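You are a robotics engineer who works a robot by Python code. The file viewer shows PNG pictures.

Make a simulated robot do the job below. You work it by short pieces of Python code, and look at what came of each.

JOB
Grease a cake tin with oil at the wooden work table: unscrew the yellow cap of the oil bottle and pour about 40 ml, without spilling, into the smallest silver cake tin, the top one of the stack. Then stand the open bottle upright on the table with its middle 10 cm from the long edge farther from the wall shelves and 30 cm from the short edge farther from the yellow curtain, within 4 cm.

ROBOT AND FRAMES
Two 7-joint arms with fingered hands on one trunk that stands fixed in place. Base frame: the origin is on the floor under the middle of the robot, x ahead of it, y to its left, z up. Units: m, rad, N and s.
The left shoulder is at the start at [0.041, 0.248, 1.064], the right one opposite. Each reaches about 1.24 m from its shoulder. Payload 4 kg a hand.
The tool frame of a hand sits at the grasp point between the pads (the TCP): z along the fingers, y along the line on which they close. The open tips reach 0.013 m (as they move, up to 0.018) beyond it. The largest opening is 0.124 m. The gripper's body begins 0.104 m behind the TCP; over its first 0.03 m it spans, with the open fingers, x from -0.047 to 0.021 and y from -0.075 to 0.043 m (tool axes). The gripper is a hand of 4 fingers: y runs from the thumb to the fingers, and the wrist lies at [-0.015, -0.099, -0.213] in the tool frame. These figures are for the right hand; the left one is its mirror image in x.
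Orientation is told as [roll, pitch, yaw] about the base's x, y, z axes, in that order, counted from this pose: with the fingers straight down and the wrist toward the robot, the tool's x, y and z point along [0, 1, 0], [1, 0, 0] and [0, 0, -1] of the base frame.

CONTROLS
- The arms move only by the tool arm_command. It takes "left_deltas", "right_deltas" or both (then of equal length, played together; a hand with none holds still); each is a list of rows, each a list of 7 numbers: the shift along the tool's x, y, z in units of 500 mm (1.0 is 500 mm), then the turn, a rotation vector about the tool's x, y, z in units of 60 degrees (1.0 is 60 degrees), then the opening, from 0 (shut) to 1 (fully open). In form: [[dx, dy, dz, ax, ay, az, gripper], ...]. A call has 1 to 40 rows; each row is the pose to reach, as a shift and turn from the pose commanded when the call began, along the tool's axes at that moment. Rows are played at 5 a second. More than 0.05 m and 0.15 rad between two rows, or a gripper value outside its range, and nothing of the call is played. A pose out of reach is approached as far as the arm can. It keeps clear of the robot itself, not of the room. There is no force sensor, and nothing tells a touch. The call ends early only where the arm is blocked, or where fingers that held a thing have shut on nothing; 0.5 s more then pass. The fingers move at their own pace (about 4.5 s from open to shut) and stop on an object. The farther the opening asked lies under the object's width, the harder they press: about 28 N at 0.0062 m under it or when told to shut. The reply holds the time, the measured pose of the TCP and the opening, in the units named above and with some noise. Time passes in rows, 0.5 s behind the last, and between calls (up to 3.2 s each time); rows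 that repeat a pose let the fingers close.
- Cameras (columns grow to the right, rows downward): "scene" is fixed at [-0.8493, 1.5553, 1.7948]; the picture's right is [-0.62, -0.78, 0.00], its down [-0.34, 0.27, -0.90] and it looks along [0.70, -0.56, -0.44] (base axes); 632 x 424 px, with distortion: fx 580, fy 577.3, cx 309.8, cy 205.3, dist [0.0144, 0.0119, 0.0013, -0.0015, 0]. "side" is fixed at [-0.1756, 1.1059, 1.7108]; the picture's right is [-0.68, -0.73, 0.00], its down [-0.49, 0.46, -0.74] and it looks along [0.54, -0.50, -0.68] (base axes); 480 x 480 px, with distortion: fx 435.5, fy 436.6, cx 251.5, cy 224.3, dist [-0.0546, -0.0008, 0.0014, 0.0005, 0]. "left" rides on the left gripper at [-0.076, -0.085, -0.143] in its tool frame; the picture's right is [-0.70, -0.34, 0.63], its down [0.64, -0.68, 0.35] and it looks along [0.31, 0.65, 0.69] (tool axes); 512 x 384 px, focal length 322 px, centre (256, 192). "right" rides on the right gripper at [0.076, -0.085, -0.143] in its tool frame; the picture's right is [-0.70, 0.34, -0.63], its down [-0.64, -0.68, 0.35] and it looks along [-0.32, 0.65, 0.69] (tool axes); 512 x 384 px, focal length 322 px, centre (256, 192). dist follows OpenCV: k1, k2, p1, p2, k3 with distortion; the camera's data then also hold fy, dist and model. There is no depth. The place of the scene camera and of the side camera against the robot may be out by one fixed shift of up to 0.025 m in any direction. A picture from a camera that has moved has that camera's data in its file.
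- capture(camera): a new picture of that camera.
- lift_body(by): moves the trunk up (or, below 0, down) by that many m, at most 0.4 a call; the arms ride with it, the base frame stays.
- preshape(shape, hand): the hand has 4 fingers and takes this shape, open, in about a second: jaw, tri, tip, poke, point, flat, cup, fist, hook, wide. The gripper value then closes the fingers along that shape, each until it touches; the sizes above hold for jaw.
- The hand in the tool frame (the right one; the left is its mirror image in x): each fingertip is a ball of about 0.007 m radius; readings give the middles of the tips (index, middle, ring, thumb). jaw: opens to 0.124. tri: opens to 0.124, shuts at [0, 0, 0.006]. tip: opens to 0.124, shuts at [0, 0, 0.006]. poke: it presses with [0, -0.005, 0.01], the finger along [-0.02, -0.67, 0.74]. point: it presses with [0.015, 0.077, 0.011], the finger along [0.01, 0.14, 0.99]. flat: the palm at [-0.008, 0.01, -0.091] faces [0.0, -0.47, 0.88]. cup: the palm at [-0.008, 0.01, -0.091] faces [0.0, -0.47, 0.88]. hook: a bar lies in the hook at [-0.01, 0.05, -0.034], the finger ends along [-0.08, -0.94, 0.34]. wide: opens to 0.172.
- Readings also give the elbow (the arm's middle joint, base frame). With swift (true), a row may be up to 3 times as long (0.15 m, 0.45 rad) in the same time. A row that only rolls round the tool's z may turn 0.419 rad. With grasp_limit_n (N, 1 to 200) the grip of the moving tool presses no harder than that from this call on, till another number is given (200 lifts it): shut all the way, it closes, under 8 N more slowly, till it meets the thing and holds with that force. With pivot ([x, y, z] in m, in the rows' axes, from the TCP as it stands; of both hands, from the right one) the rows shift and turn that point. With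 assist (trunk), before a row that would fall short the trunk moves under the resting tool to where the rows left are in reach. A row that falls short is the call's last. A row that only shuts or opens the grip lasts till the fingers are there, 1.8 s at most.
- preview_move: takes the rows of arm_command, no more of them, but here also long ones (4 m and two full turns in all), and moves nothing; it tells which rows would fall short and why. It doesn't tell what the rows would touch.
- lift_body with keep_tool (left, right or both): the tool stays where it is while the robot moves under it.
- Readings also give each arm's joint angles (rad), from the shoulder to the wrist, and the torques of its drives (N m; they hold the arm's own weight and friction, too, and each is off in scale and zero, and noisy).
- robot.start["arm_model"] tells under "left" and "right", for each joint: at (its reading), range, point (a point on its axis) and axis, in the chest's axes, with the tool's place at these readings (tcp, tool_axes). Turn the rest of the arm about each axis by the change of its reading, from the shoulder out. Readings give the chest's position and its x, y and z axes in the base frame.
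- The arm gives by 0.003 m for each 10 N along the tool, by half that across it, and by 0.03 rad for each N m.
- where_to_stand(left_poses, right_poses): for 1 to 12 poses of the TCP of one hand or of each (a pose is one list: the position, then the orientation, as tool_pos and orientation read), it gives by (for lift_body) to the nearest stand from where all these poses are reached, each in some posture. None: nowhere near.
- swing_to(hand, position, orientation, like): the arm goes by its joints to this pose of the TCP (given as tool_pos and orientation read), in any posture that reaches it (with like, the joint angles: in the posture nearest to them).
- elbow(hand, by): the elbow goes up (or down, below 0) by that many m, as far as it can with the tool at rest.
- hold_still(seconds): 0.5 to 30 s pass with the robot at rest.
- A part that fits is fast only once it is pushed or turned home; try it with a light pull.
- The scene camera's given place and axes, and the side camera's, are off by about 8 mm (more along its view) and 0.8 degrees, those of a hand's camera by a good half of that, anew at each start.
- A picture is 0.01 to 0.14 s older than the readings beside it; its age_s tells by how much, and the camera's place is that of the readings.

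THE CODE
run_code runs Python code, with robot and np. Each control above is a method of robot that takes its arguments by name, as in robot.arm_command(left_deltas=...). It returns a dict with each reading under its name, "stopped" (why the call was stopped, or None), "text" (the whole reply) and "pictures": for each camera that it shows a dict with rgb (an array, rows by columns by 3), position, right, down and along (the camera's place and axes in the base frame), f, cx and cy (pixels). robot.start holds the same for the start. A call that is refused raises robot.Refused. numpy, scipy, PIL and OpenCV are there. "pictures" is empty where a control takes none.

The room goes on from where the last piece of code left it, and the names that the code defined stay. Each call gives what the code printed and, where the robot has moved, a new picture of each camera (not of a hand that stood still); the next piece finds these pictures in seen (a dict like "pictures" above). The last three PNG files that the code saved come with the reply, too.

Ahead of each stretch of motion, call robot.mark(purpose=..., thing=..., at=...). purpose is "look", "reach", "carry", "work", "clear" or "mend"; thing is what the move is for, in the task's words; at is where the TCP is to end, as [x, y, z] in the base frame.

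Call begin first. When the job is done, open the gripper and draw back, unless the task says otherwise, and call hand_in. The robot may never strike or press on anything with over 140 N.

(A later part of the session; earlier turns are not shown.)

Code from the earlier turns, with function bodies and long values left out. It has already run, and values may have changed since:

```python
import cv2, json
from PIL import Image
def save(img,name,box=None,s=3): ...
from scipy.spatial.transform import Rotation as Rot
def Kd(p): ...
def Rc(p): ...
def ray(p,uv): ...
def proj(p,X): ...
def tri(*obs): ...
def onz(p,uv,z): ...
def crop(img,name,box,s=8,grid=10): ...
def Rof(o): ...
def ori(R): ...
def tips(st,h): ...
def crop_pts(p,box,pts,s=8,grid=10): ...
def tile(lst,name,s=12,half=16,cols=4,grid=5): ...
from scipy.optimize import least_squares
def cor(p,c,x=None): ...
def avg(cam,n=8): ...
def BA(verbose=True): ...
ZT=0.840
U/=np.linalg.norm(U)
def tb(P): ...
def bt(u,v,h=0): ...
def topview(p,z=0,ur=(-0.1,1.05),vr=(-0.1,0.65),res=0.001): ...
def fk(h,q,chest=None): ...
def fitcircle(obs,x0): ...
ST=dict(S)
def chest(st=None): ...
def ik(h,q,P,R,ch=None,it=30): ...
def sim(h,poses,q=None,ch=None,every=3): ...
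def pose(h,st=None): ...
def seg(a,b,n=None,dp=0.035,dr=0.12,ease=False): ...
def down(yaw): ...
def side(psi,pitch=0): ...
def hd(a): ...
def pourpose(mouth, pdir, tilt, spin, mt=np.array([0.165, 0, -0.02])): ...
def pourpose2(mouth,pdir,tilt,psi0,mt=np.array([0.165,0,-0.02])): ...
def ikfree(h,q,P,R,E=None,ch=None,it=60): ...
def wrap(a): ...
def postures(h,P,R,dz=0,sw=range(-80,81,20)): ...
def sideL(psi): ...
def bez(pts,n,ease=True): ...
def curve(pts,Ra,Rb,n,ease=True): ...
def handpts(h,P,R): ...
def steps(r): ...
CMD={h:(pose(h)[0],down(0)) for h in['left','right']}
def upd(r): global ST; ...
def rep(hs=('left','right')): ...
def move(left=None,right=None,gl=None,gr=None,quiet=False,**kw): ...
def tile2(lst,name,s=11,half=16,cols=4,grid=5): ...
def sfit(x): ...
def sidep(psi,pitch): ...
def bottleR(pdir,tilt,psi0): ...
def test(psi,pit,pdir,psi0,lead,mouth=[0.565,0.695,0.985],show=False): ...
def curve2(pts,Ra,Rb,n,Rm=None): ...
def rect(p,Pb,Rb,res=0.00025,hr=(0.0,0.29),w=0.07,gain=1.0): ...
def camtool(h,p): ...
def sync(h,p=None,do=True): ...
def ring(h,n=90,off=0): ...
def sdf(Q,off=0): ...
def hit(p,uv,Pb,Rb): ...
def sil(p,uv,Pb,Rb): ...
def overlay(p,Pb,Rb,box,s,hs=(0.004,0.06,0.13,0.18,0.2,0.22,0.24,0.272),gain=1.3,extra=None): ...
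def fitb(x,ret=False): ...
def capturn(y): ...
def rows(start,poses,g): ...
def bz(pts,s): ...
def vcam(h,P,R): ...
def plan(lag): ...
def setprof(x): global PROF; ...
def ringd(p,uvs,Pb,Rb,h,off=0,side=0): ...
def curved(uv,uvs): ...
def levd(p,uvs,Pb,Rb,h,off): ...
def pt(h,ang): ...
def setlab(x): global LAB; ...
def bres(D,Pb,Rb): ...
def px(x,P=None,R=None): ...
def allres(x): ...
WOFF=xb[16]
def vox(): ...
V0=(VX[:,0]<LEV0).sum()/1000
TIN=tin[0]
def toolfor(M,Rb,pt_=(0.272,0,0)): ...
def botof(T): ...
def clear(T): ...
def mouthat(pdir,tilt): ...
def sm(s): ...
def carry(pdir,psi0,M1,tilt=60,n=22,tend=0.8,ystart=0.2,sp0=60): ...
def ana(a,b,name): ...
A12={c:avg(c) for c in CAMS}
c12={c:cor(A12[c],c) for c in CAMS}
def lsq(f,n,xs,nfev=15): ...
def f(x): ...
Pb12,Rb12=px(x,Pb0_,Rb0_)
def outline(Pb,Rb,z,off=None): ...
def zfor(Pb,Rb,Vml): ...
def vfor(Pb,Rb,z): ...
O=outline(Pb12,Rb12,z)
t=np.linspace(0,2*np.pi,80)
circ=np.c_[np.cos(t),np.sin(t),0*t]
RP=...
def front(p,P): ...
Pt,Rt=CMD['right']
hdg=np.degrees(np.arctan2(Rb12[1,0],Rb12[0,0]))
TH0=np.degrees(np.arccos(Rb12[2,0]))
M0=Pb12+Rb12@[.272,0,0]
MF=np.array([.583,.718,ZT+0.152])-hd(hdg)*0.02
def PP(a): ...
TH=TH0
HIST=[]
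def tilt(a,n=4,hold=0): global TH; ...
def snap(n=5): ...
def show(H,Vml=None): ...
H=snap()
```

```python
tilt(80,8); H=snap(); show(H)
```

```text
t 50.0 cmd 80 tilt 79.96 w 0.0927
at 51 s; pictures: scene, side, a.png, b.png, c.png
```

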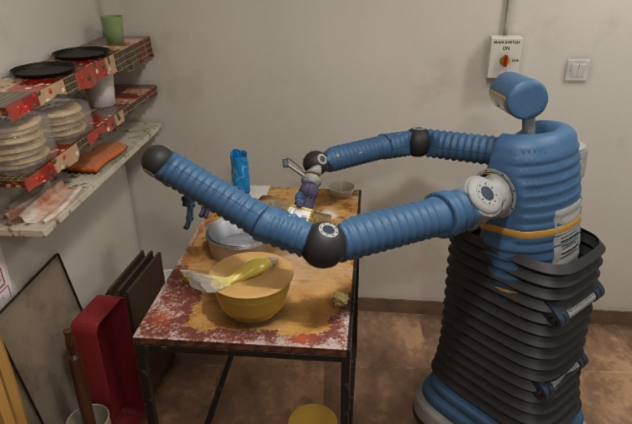

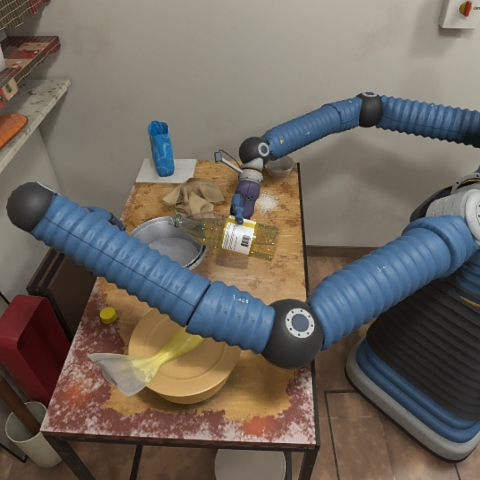

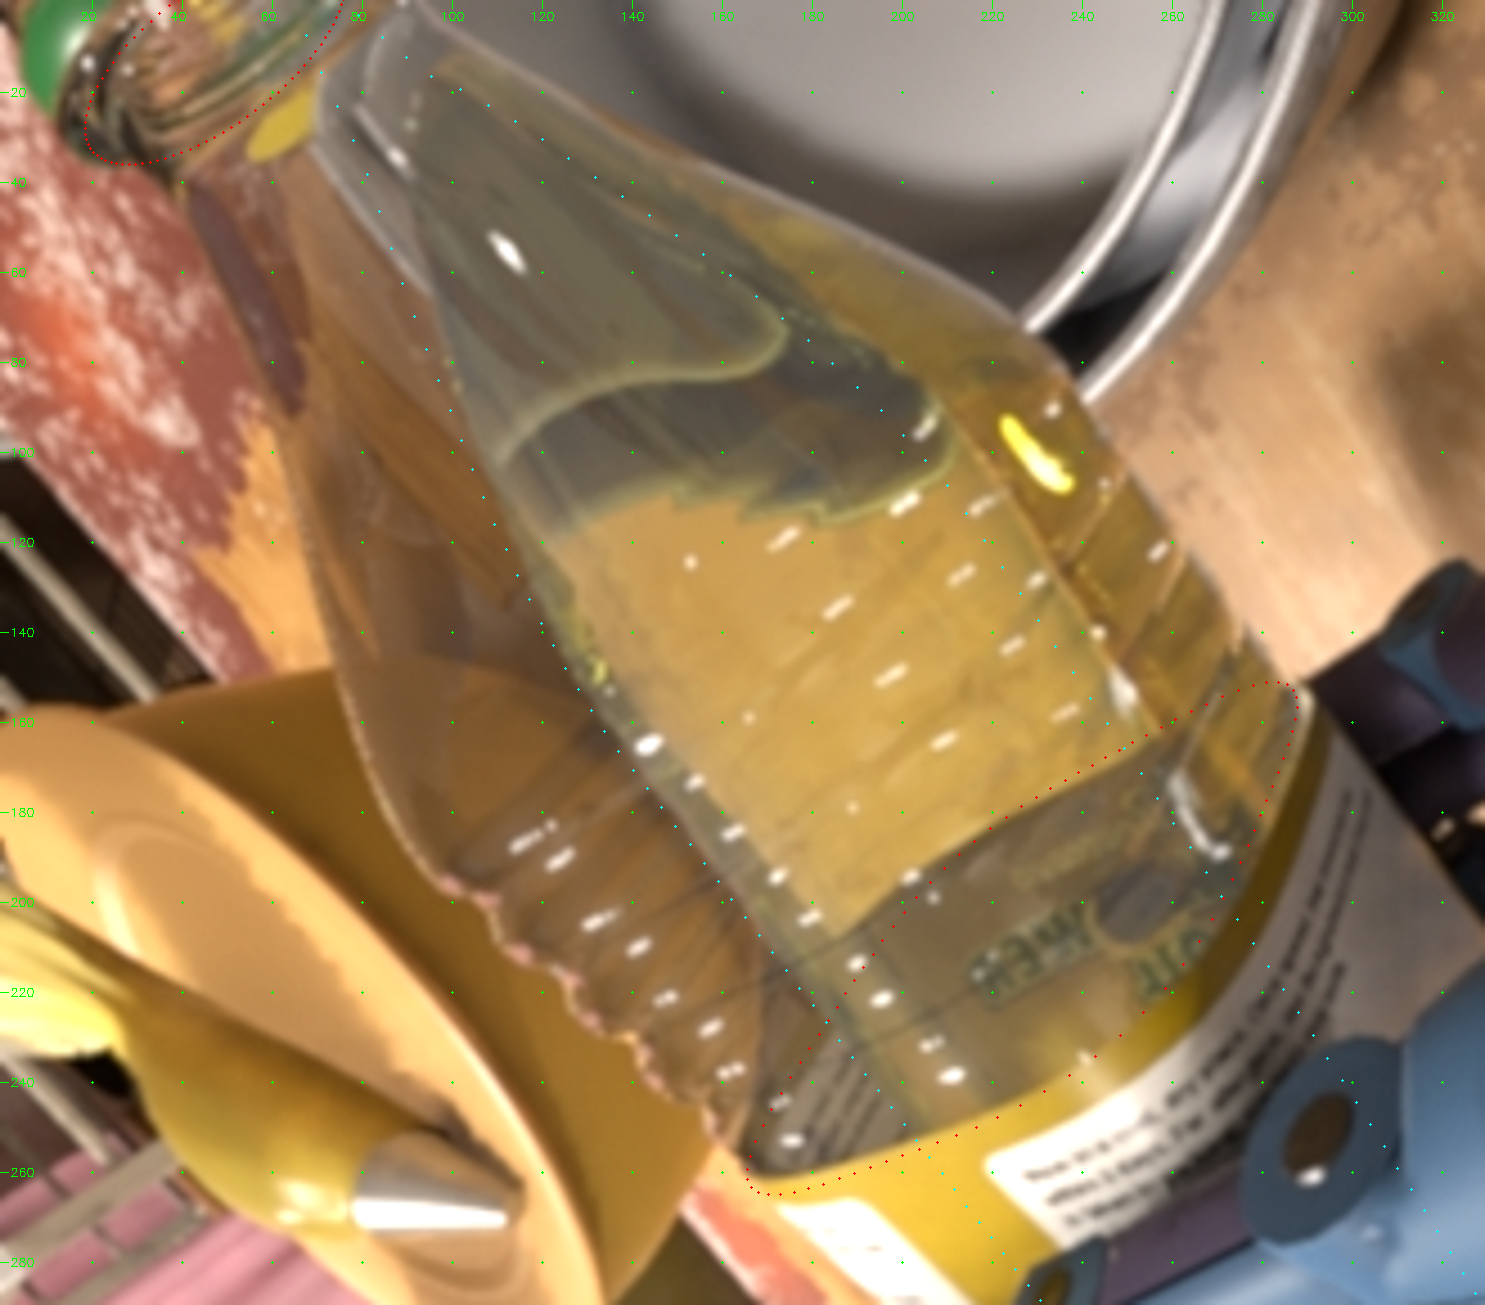

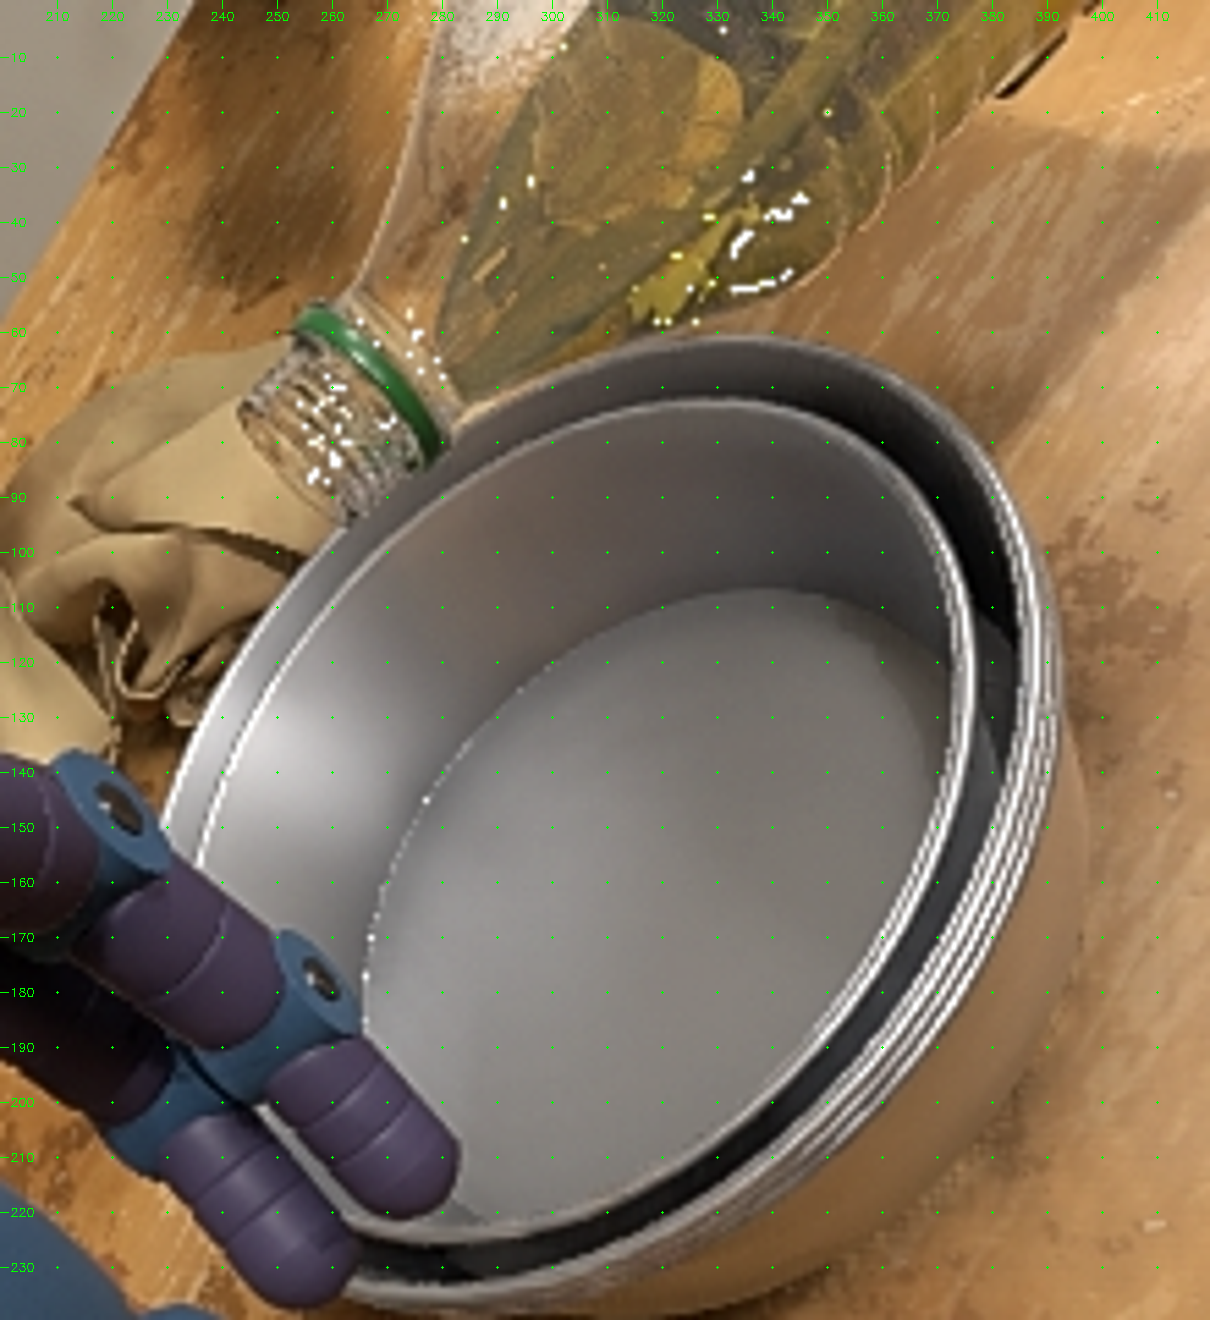

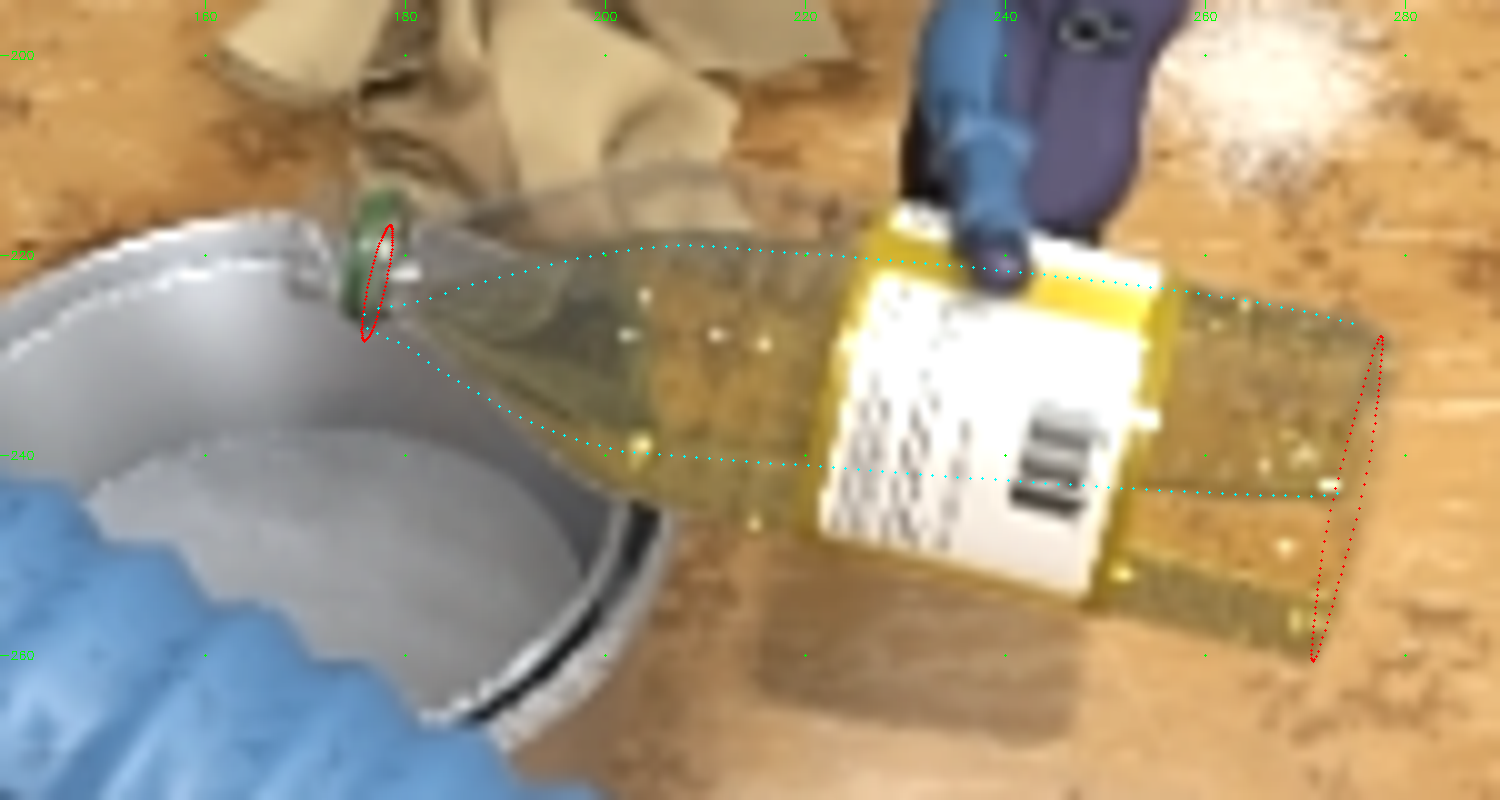

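```python
from scipy.ndimage import map_coordinates, gaussian_filter, gaussian_filter1d
HB=snap(10)
PATCH=[(222,261),(240,258),(262,240),(283,212),(296,178),(190,268),(296,336),(325,337),(352,305),(268,339),(290,225)]
PSIL=[(104,199),(123,217),(141,231),(16,12),(30,24)]
def match(a,b,uv,half=9):
    u,v=uv; ys,xs=np.mgrid[v-half:v+half+1,u-half:u+half+1].astype(float)
    def g(im,d):
        q=np.concatenate([ (lambda w:(w-w.mean()).ravel())(map_coordinates(im[...,k],[ys+d[1],xs+d[0]],order=1,mode='nearest')) for k in range(3)]); return q/np.linalg.norm(q)
    T_=g(a,(0,0)); best=max(((g(b,(dx,dy))@T_,dx,dy) for dx in range(-6,7) for dy in range(-6,7)))
    s=least_squares(lambda d:g(b,d)-T_,np.array(best[1:])+.01); return s.x,1-s.cost
def track(ref,H):
    a=gaussian_filter(ref['c']['right']['rgb'].astype(float),(.7,.7,0)); b=gaussian_filter(H['c']['right']['rgb'].astype(float),(.7,.7,0))
    obs=[]
    for uv in PATCH+PSIL:
        d,sc_=match(a,b,uv)
        if sc_>0.8:
            Q=hit(ref['c']['right'],uv,ref['Pb'],ref['Rb']); u0=proj(ref['c']['right'],ref['Pb']+ref['Rb']@Q); obs.append((Q,u0+d))
    Pt,Rt=camtool('right',ref['A']['right']); P2,R2=camtool('right',H['A']['right'])
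    Pb=P2+R2@Rt.T@(ref['Pb']-Pt); Rb=R2@Rt.T@ref['Rb']; Q=np.array([o[0] for o in obs]); UV=np.array([o[1] for o in obs])
    s=least_squares(lambda x:np.r_[((proj(H['c']['right'],px(x,Pb,Rb)[0]+Q@px(x,Pb,Rb)[1].T)-UV)/.2).ravel(),x/([.005]*3+[.03]*3)],np.zeros(6),x_scale=[.001]*3+[.01]*3,loss='soft_l1')
    H['Pb'],H['Rb']=px(s.x,Pb,Rb); H['th']=np.degrees(np.arccos(H['Rb'][2,0])); print('  tracked',len(obs),'rms',(np.std(s.fun[:-6])*.2).round(2),'tilt',H['th'].round(2))
H12=dict(c=c12,A=A12,Pb=Pb12,Rb=Rb12,t=44.2)
prev=H12
for H in HIST: track(prev,H); prev=H
def edges(Pb,Rb,z,hs):
    F=[];N=[]
    for h in hs:
        W=Pb+ring(h,180,WOFF)@Rb.T; d=W[:,2]-z; d2=np.roll(d,-1); W2=np.roll(W,-1,0)
        pts=[W[i]+(W2[i]-W[i])*d[i]/(d[i]-d2[i]) for i in np.where(d*d2<0)[0]]
        pts.sort(key=lambda p:p@U); N.append(pts[0]);F.append(pts[-1])
    return np.array(F),np.array(N)
HS=np.arange(.098,.236,.0005); DZ=np.arange(-.008,.00601,.0001)
def strips(H):
    z=zfor(H['Pb'],H['Rb'],V0); p=H['c']['right']; zs=np.array([-.008,-.004,0,.003,.006]); E=[]
    for dz in zs:
        try: E.append([proj(p,e) for e in edges(H['Pb'],H['Rb'],z+dz,np.minimum(HS,.222))])
        except Exception: E.append(None)
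    ok=[i for i,e in enumerate(E) if e is not None]
    from scipy.interpolate import interp1d
    UV=interp1d(zs[ok],np.array([E[i] for i in ok]),axis=0,kind='quadratic',fill_value='extrapolate')(DZ).astype(np.float32)
    return [cv2.remap(p['rgb'].astype(np.float32),UV[:,k,:,0],UV[:,k,:,1],cv2.INTER_CUBIC) for k in(0,1)]
def stripimg(Hs,name):
    rows_=[]
    for H in Hs:
        if 'st' not in H: H['st']=strips(H)
        im=np.hstack([cv2.resize(np.clip((s_[::-1]-20)*1.9,0,255).astype(np.uint8),None,fx=2.8,fy=2) for s_ in H['st']]).copy()
        for d in range(-8,7,2):
            y=int((DZ[-1]-d/1000)/.0001*2)
            for x in range(0,im.shape[1],40): cv2.circle(im,(x,y),1,(0,255,0) if d else (255,0,0),-1)
        cv2.putText(im,'t%.1f'%H['t'],(5,20),0,.6,(255,255,255),1); rows_.append(im)
    Image.fromarray(np.vstack(rows_)).save(name)
stripimg(HIST,'a.png')
```

```text
t 50.0 cmd 80 tilt 79.96 w 0.0927
  tracked 16 rms 2.48 tilt 74.14
  tracked 16 rms 2.31 tilt 78.33
  tracked 16 rms 0.19 tilt 80.25
  tracked 16 rms 0.01 tilt 80.24
at 51 s; pictures: a.png
```

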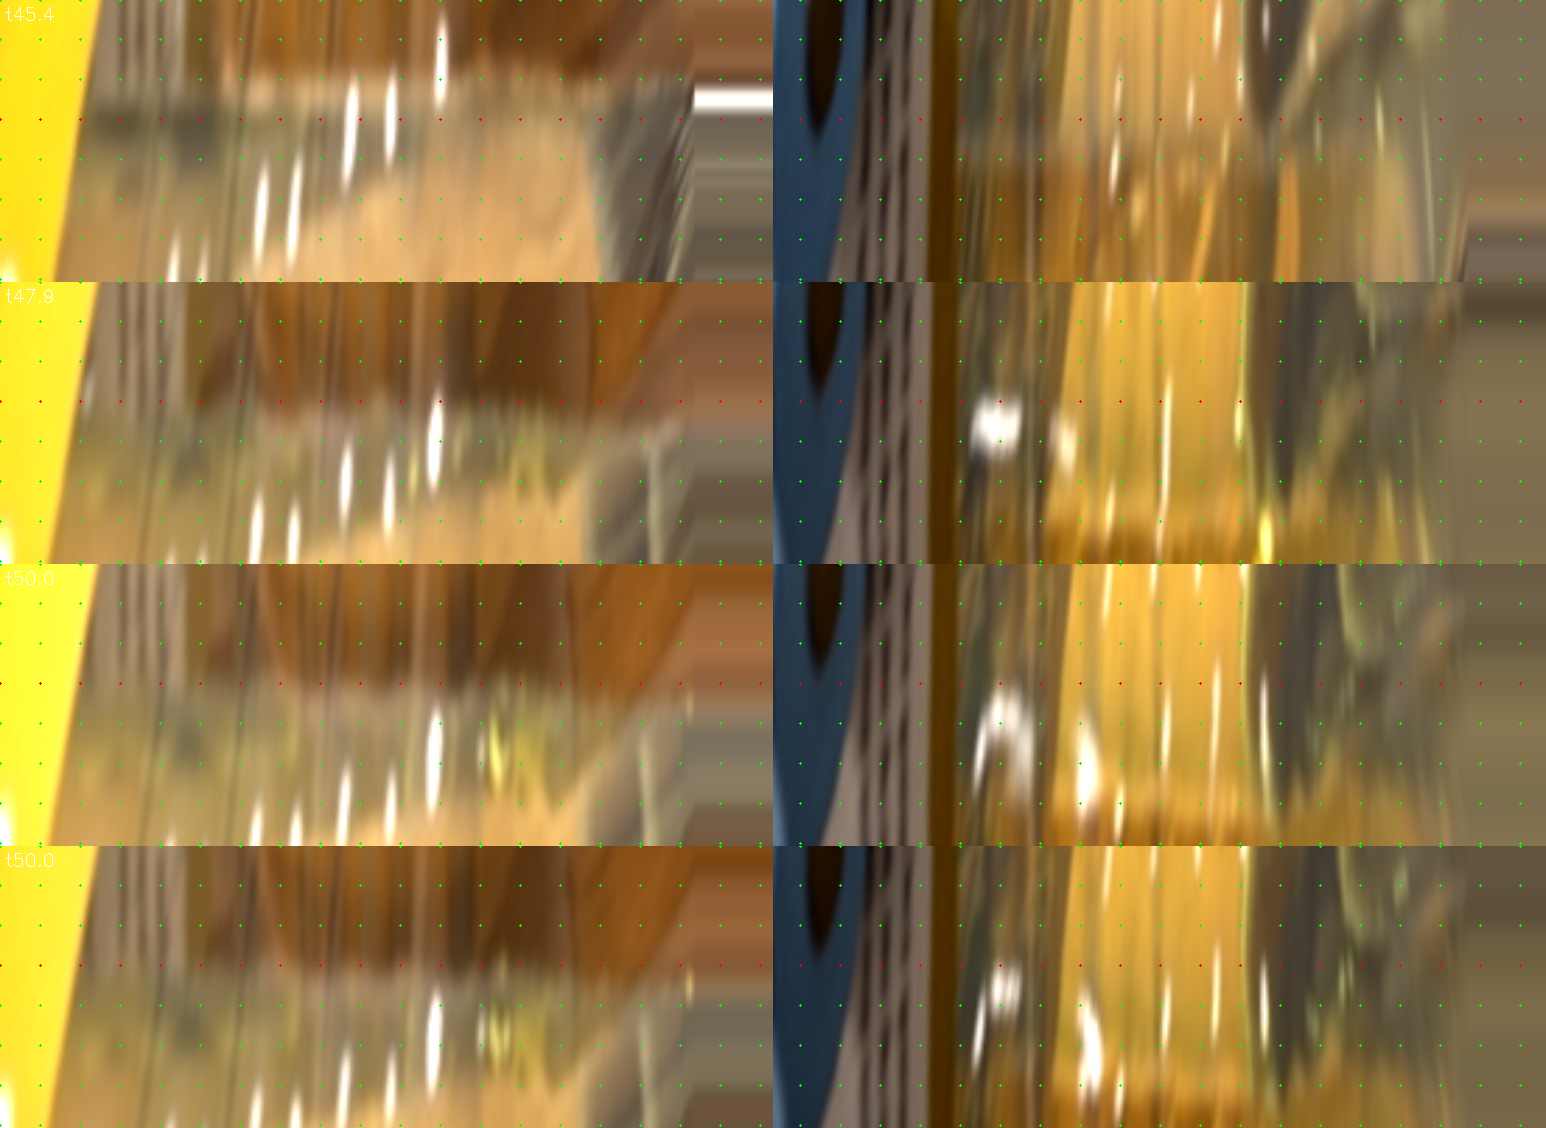

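```python
def gauge(H):
    if 'st' not in H: H['st']=strips(H)
    F,N=H['st']; out=[]
    f=gaussian_filter(np.log(F[...,1]+5)-np.log(F[...,0]+5),(4,2)); g=-np.gradient(f,axis=0)
    e=DZ[8:-8][np.argmax(g[8:-8],0)]
    far=[np.median(e[(HS>a)&(HS<b)]) for a,b in[(.148,.165),(.165,.182),(.182,.2)]]
    f=gaussian_filter(N[...,1],(4,4)); g=np.gradient(f,axis=0); e=DZ[3:70][np.argmax(g[3:70],0)]
    near=np.median(e[(HS>.153)&(HS<.182)])
    z=zfor(H['Pb'],H['Rb'],V0); area=(V0-vfor(H['Pb'],H['Rb'],z-.003))/3
    H['g']=np.mean(far)*1000; print('  far',np.round(np.array(far)*1000,2),'near',round(near*1000,2),'ml/mm',round(area,1),'poured~',round((HB.get('g',H['g'])-H['g'])*area,1))
DZ=np.arange(-.012,.00401,.0001)
for H in HIST: H.pop('st',None)
gauge(HB)
for H in HIST: gauge(H)
def look(n=6):
    H=snap(n); track(HB,H); gauge(H)
    a=HB['c']['left']['rgb'].astype(float); b=H['c']['left']['rgb'].astype(float); b2=b*(a[250:,350:].mean((0,1))/b[250:,350:].mean((0,1)))
    Image.fromarray(np.hstack([crop(np.clip(b*1.7,0,255),None,(230,40,390,235),5,10),crop(np.clip(128+(b2-a)*6,0,255),None,(230,40,390,235),5,10)])).save('b.png')
    crop(np.clip(H['c']['right']['rgb']*1.3,0,255),'a.png',(0,0,330,290),4,20)
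    stripimg([HB]+HIST[-2:],'c.png'); return H
tilt(80.8,5); H=look()
```

```text
far [-0.1  -0.2   0.05] near -6.7 ml/mm 16.5 poured~ 0.0
  far [2.2 2.3 2.5] near -7.4 ml/mm 14.2 poured~ -34.4
  far [-0.3   0.15 -0.1 ] near -6.7 ml/mm 16.0 poured~ 0.0
  far [-0.   -0.15  0.25] near -6.8 ml/mm 16.5 poured~ -1.9
  far [-0.1  -0.2   0.05] near -6.7 ml/mm 16.5 poured~ 0.0
t 51.6 cmd 80.8 tilt 81.12 w 0.0927
  tracked 16 rms 0.15 tilt 81.51
  far [-0.2 -0.1  0.1] near -6.7 ml/mm 16.9 poured~ -0.3
at 52 s; pictures: scene, side, b.png, a.png, c.png
```

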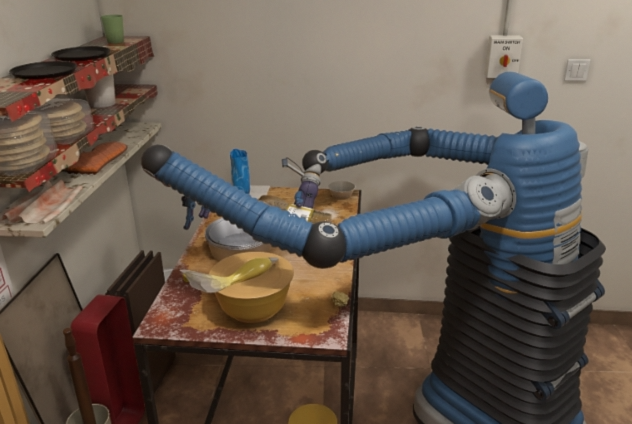

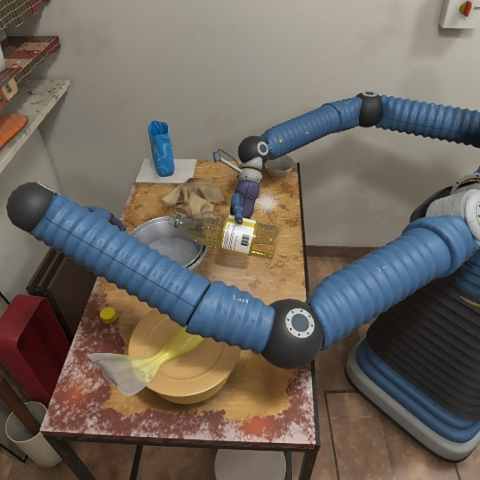

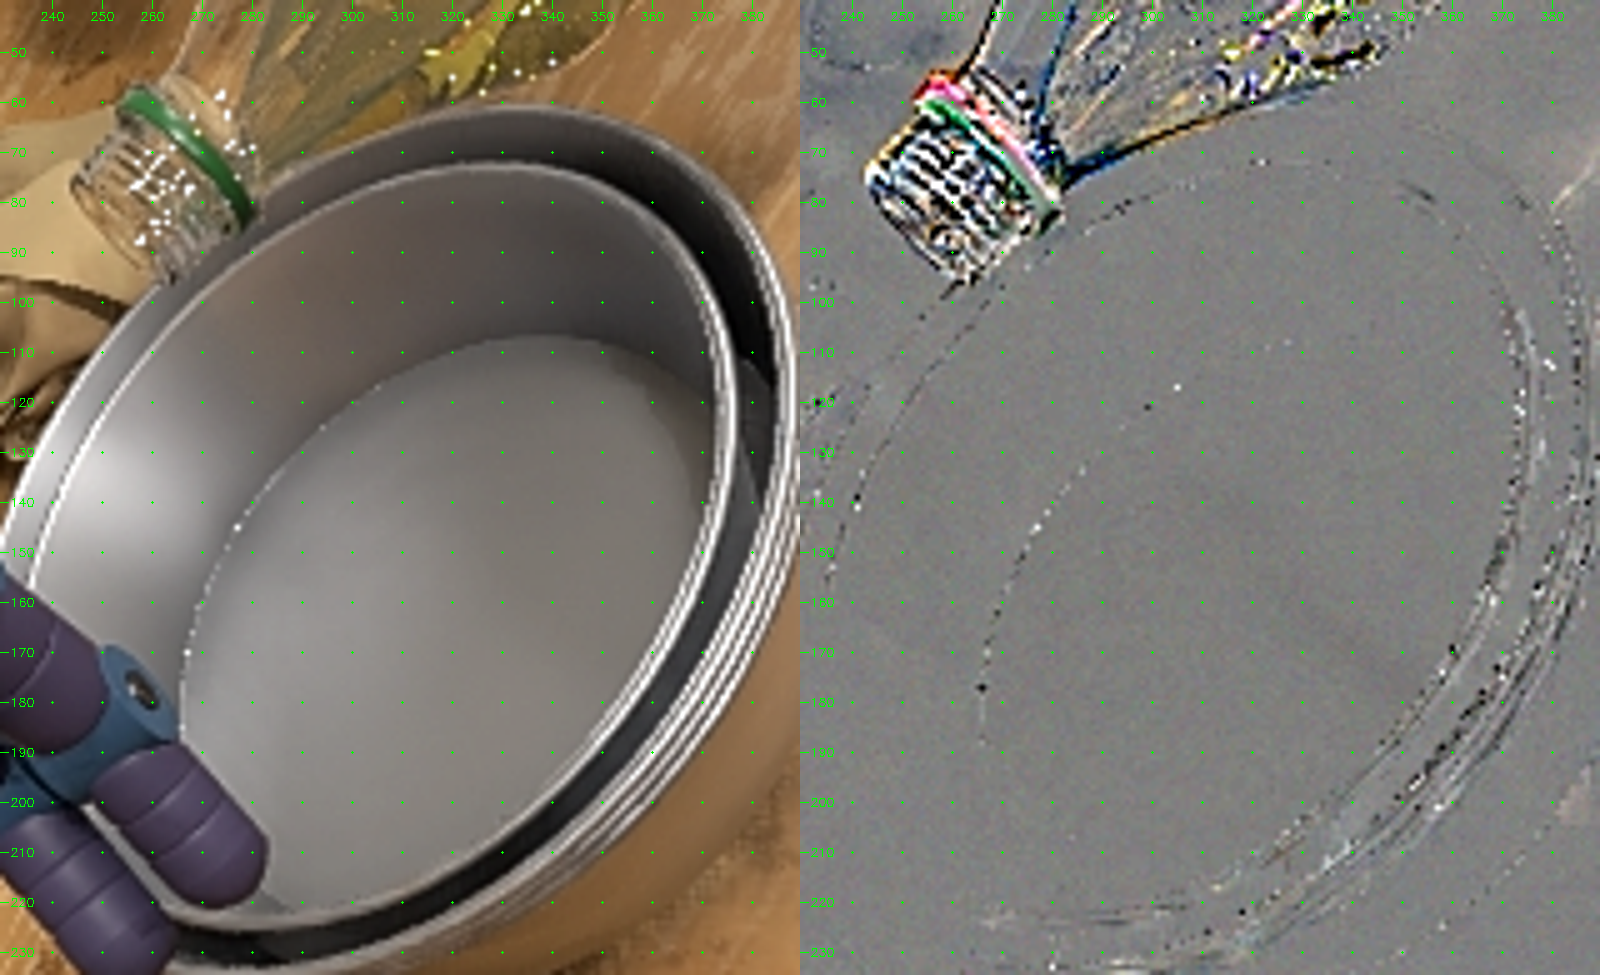

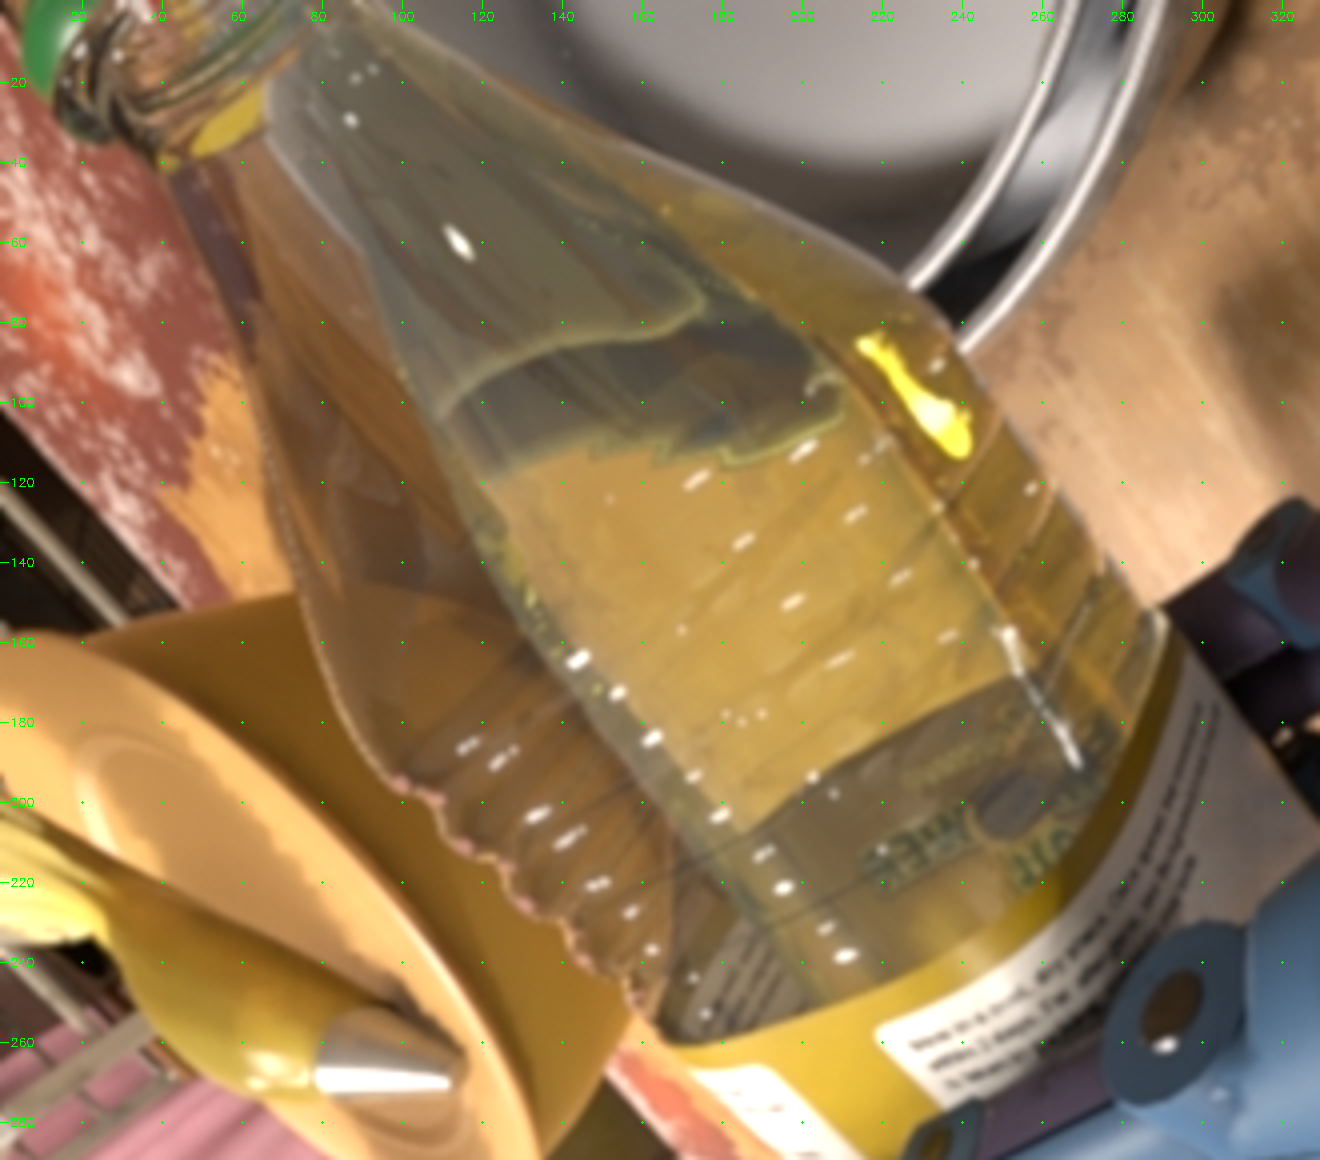

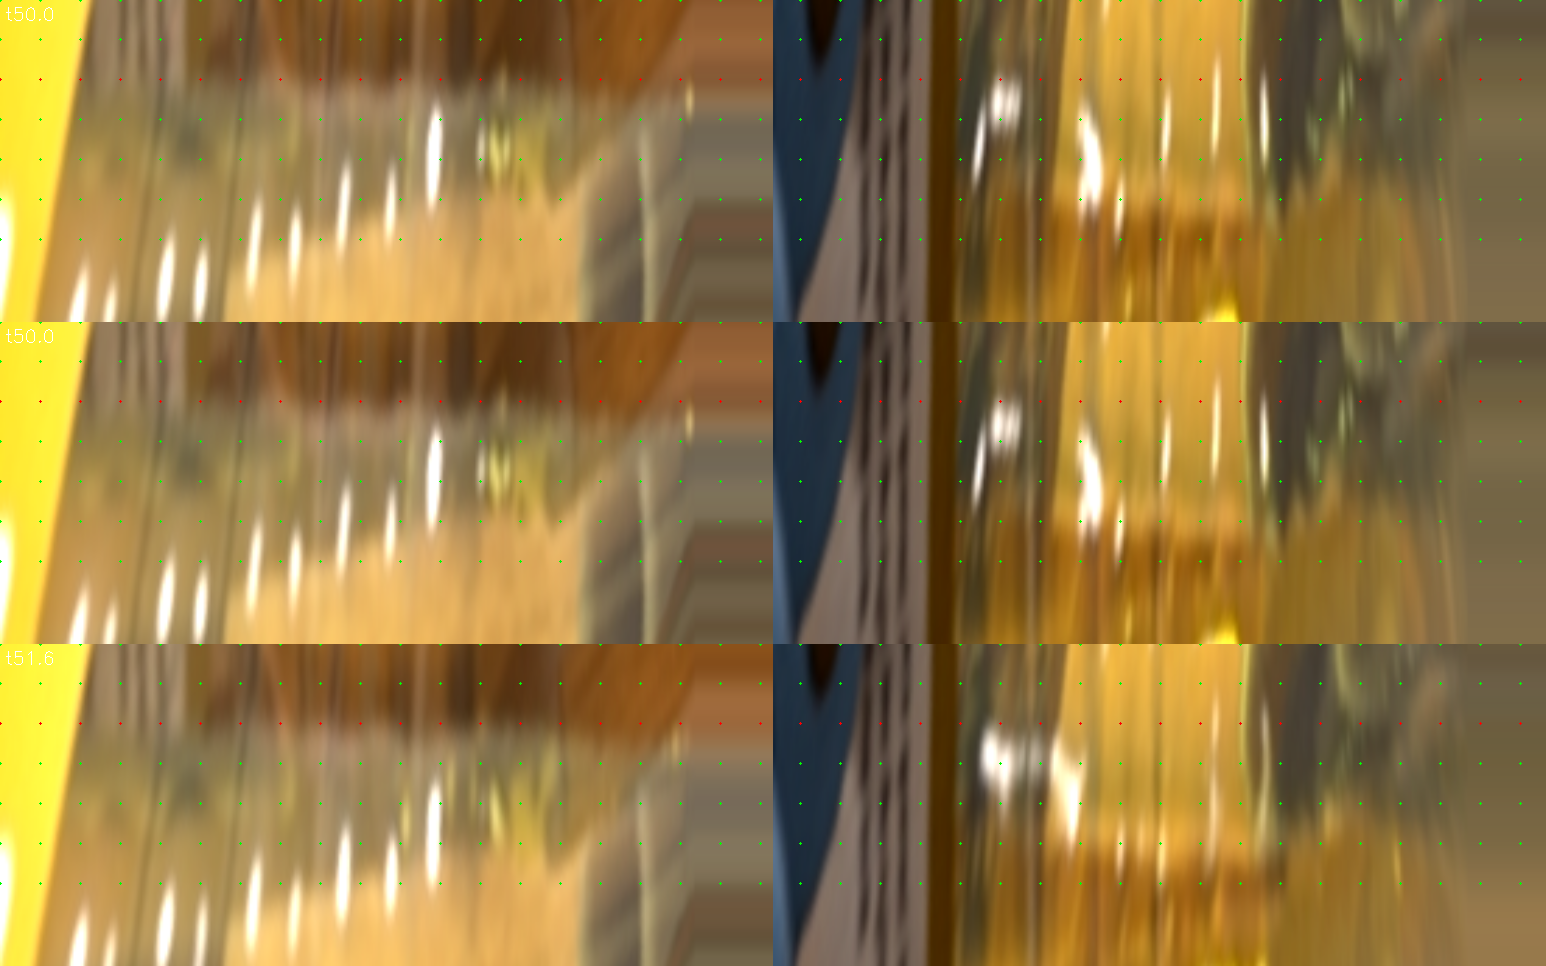

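```python
MASK=np.zeros((384,512),np.uint8); cv2.fillPoly(MASK,[np.array([(262,108),(285,92),(340,115),(360,140),(335,190),(295,195),(275,160)])],1)
def tindiff(H):
    a=HB['c']['left']['rgb'].astype(float); b=H['c']['left']['rgb'].astype(float); b2=b*(a[250:,350:].mean((0,1))/b[250:,350:].mean((0,1)))
    d=np.abs(gaussian_filter(b2-a,(1,1,0))).max(2); return int(((d>5)&(MASK>0)).sum())
print(tindiff(H))
for k in range(3):
    tilt(TH+0.55,3); H=look(); n=tindiff(H); print('  tin px',n)
    if n>25 or HB['g']-H['g']>0.3: break
```

```text
1
t 53.3 cmd 81.35 tilt 81.47 w 0.0927
  tracked 16 rms 0.17 tilt 81.94
  far [-0.   -0.    0.45] near -6.8 ml/mm 17.0 poured~ -4.0
  tin px 1
t 55.1 cmd 81.9 tilt 82.07 w 0.0927
  tracked 16 rms 0.23 tilt 82.57
  far [-0.4 -0.3 -0. ] near -6.6 ml/mm 17.2 poured~ 2.6
  tin px 37
at 56 s; pictures: scene, right, side, b.png, a.png, c.png
```

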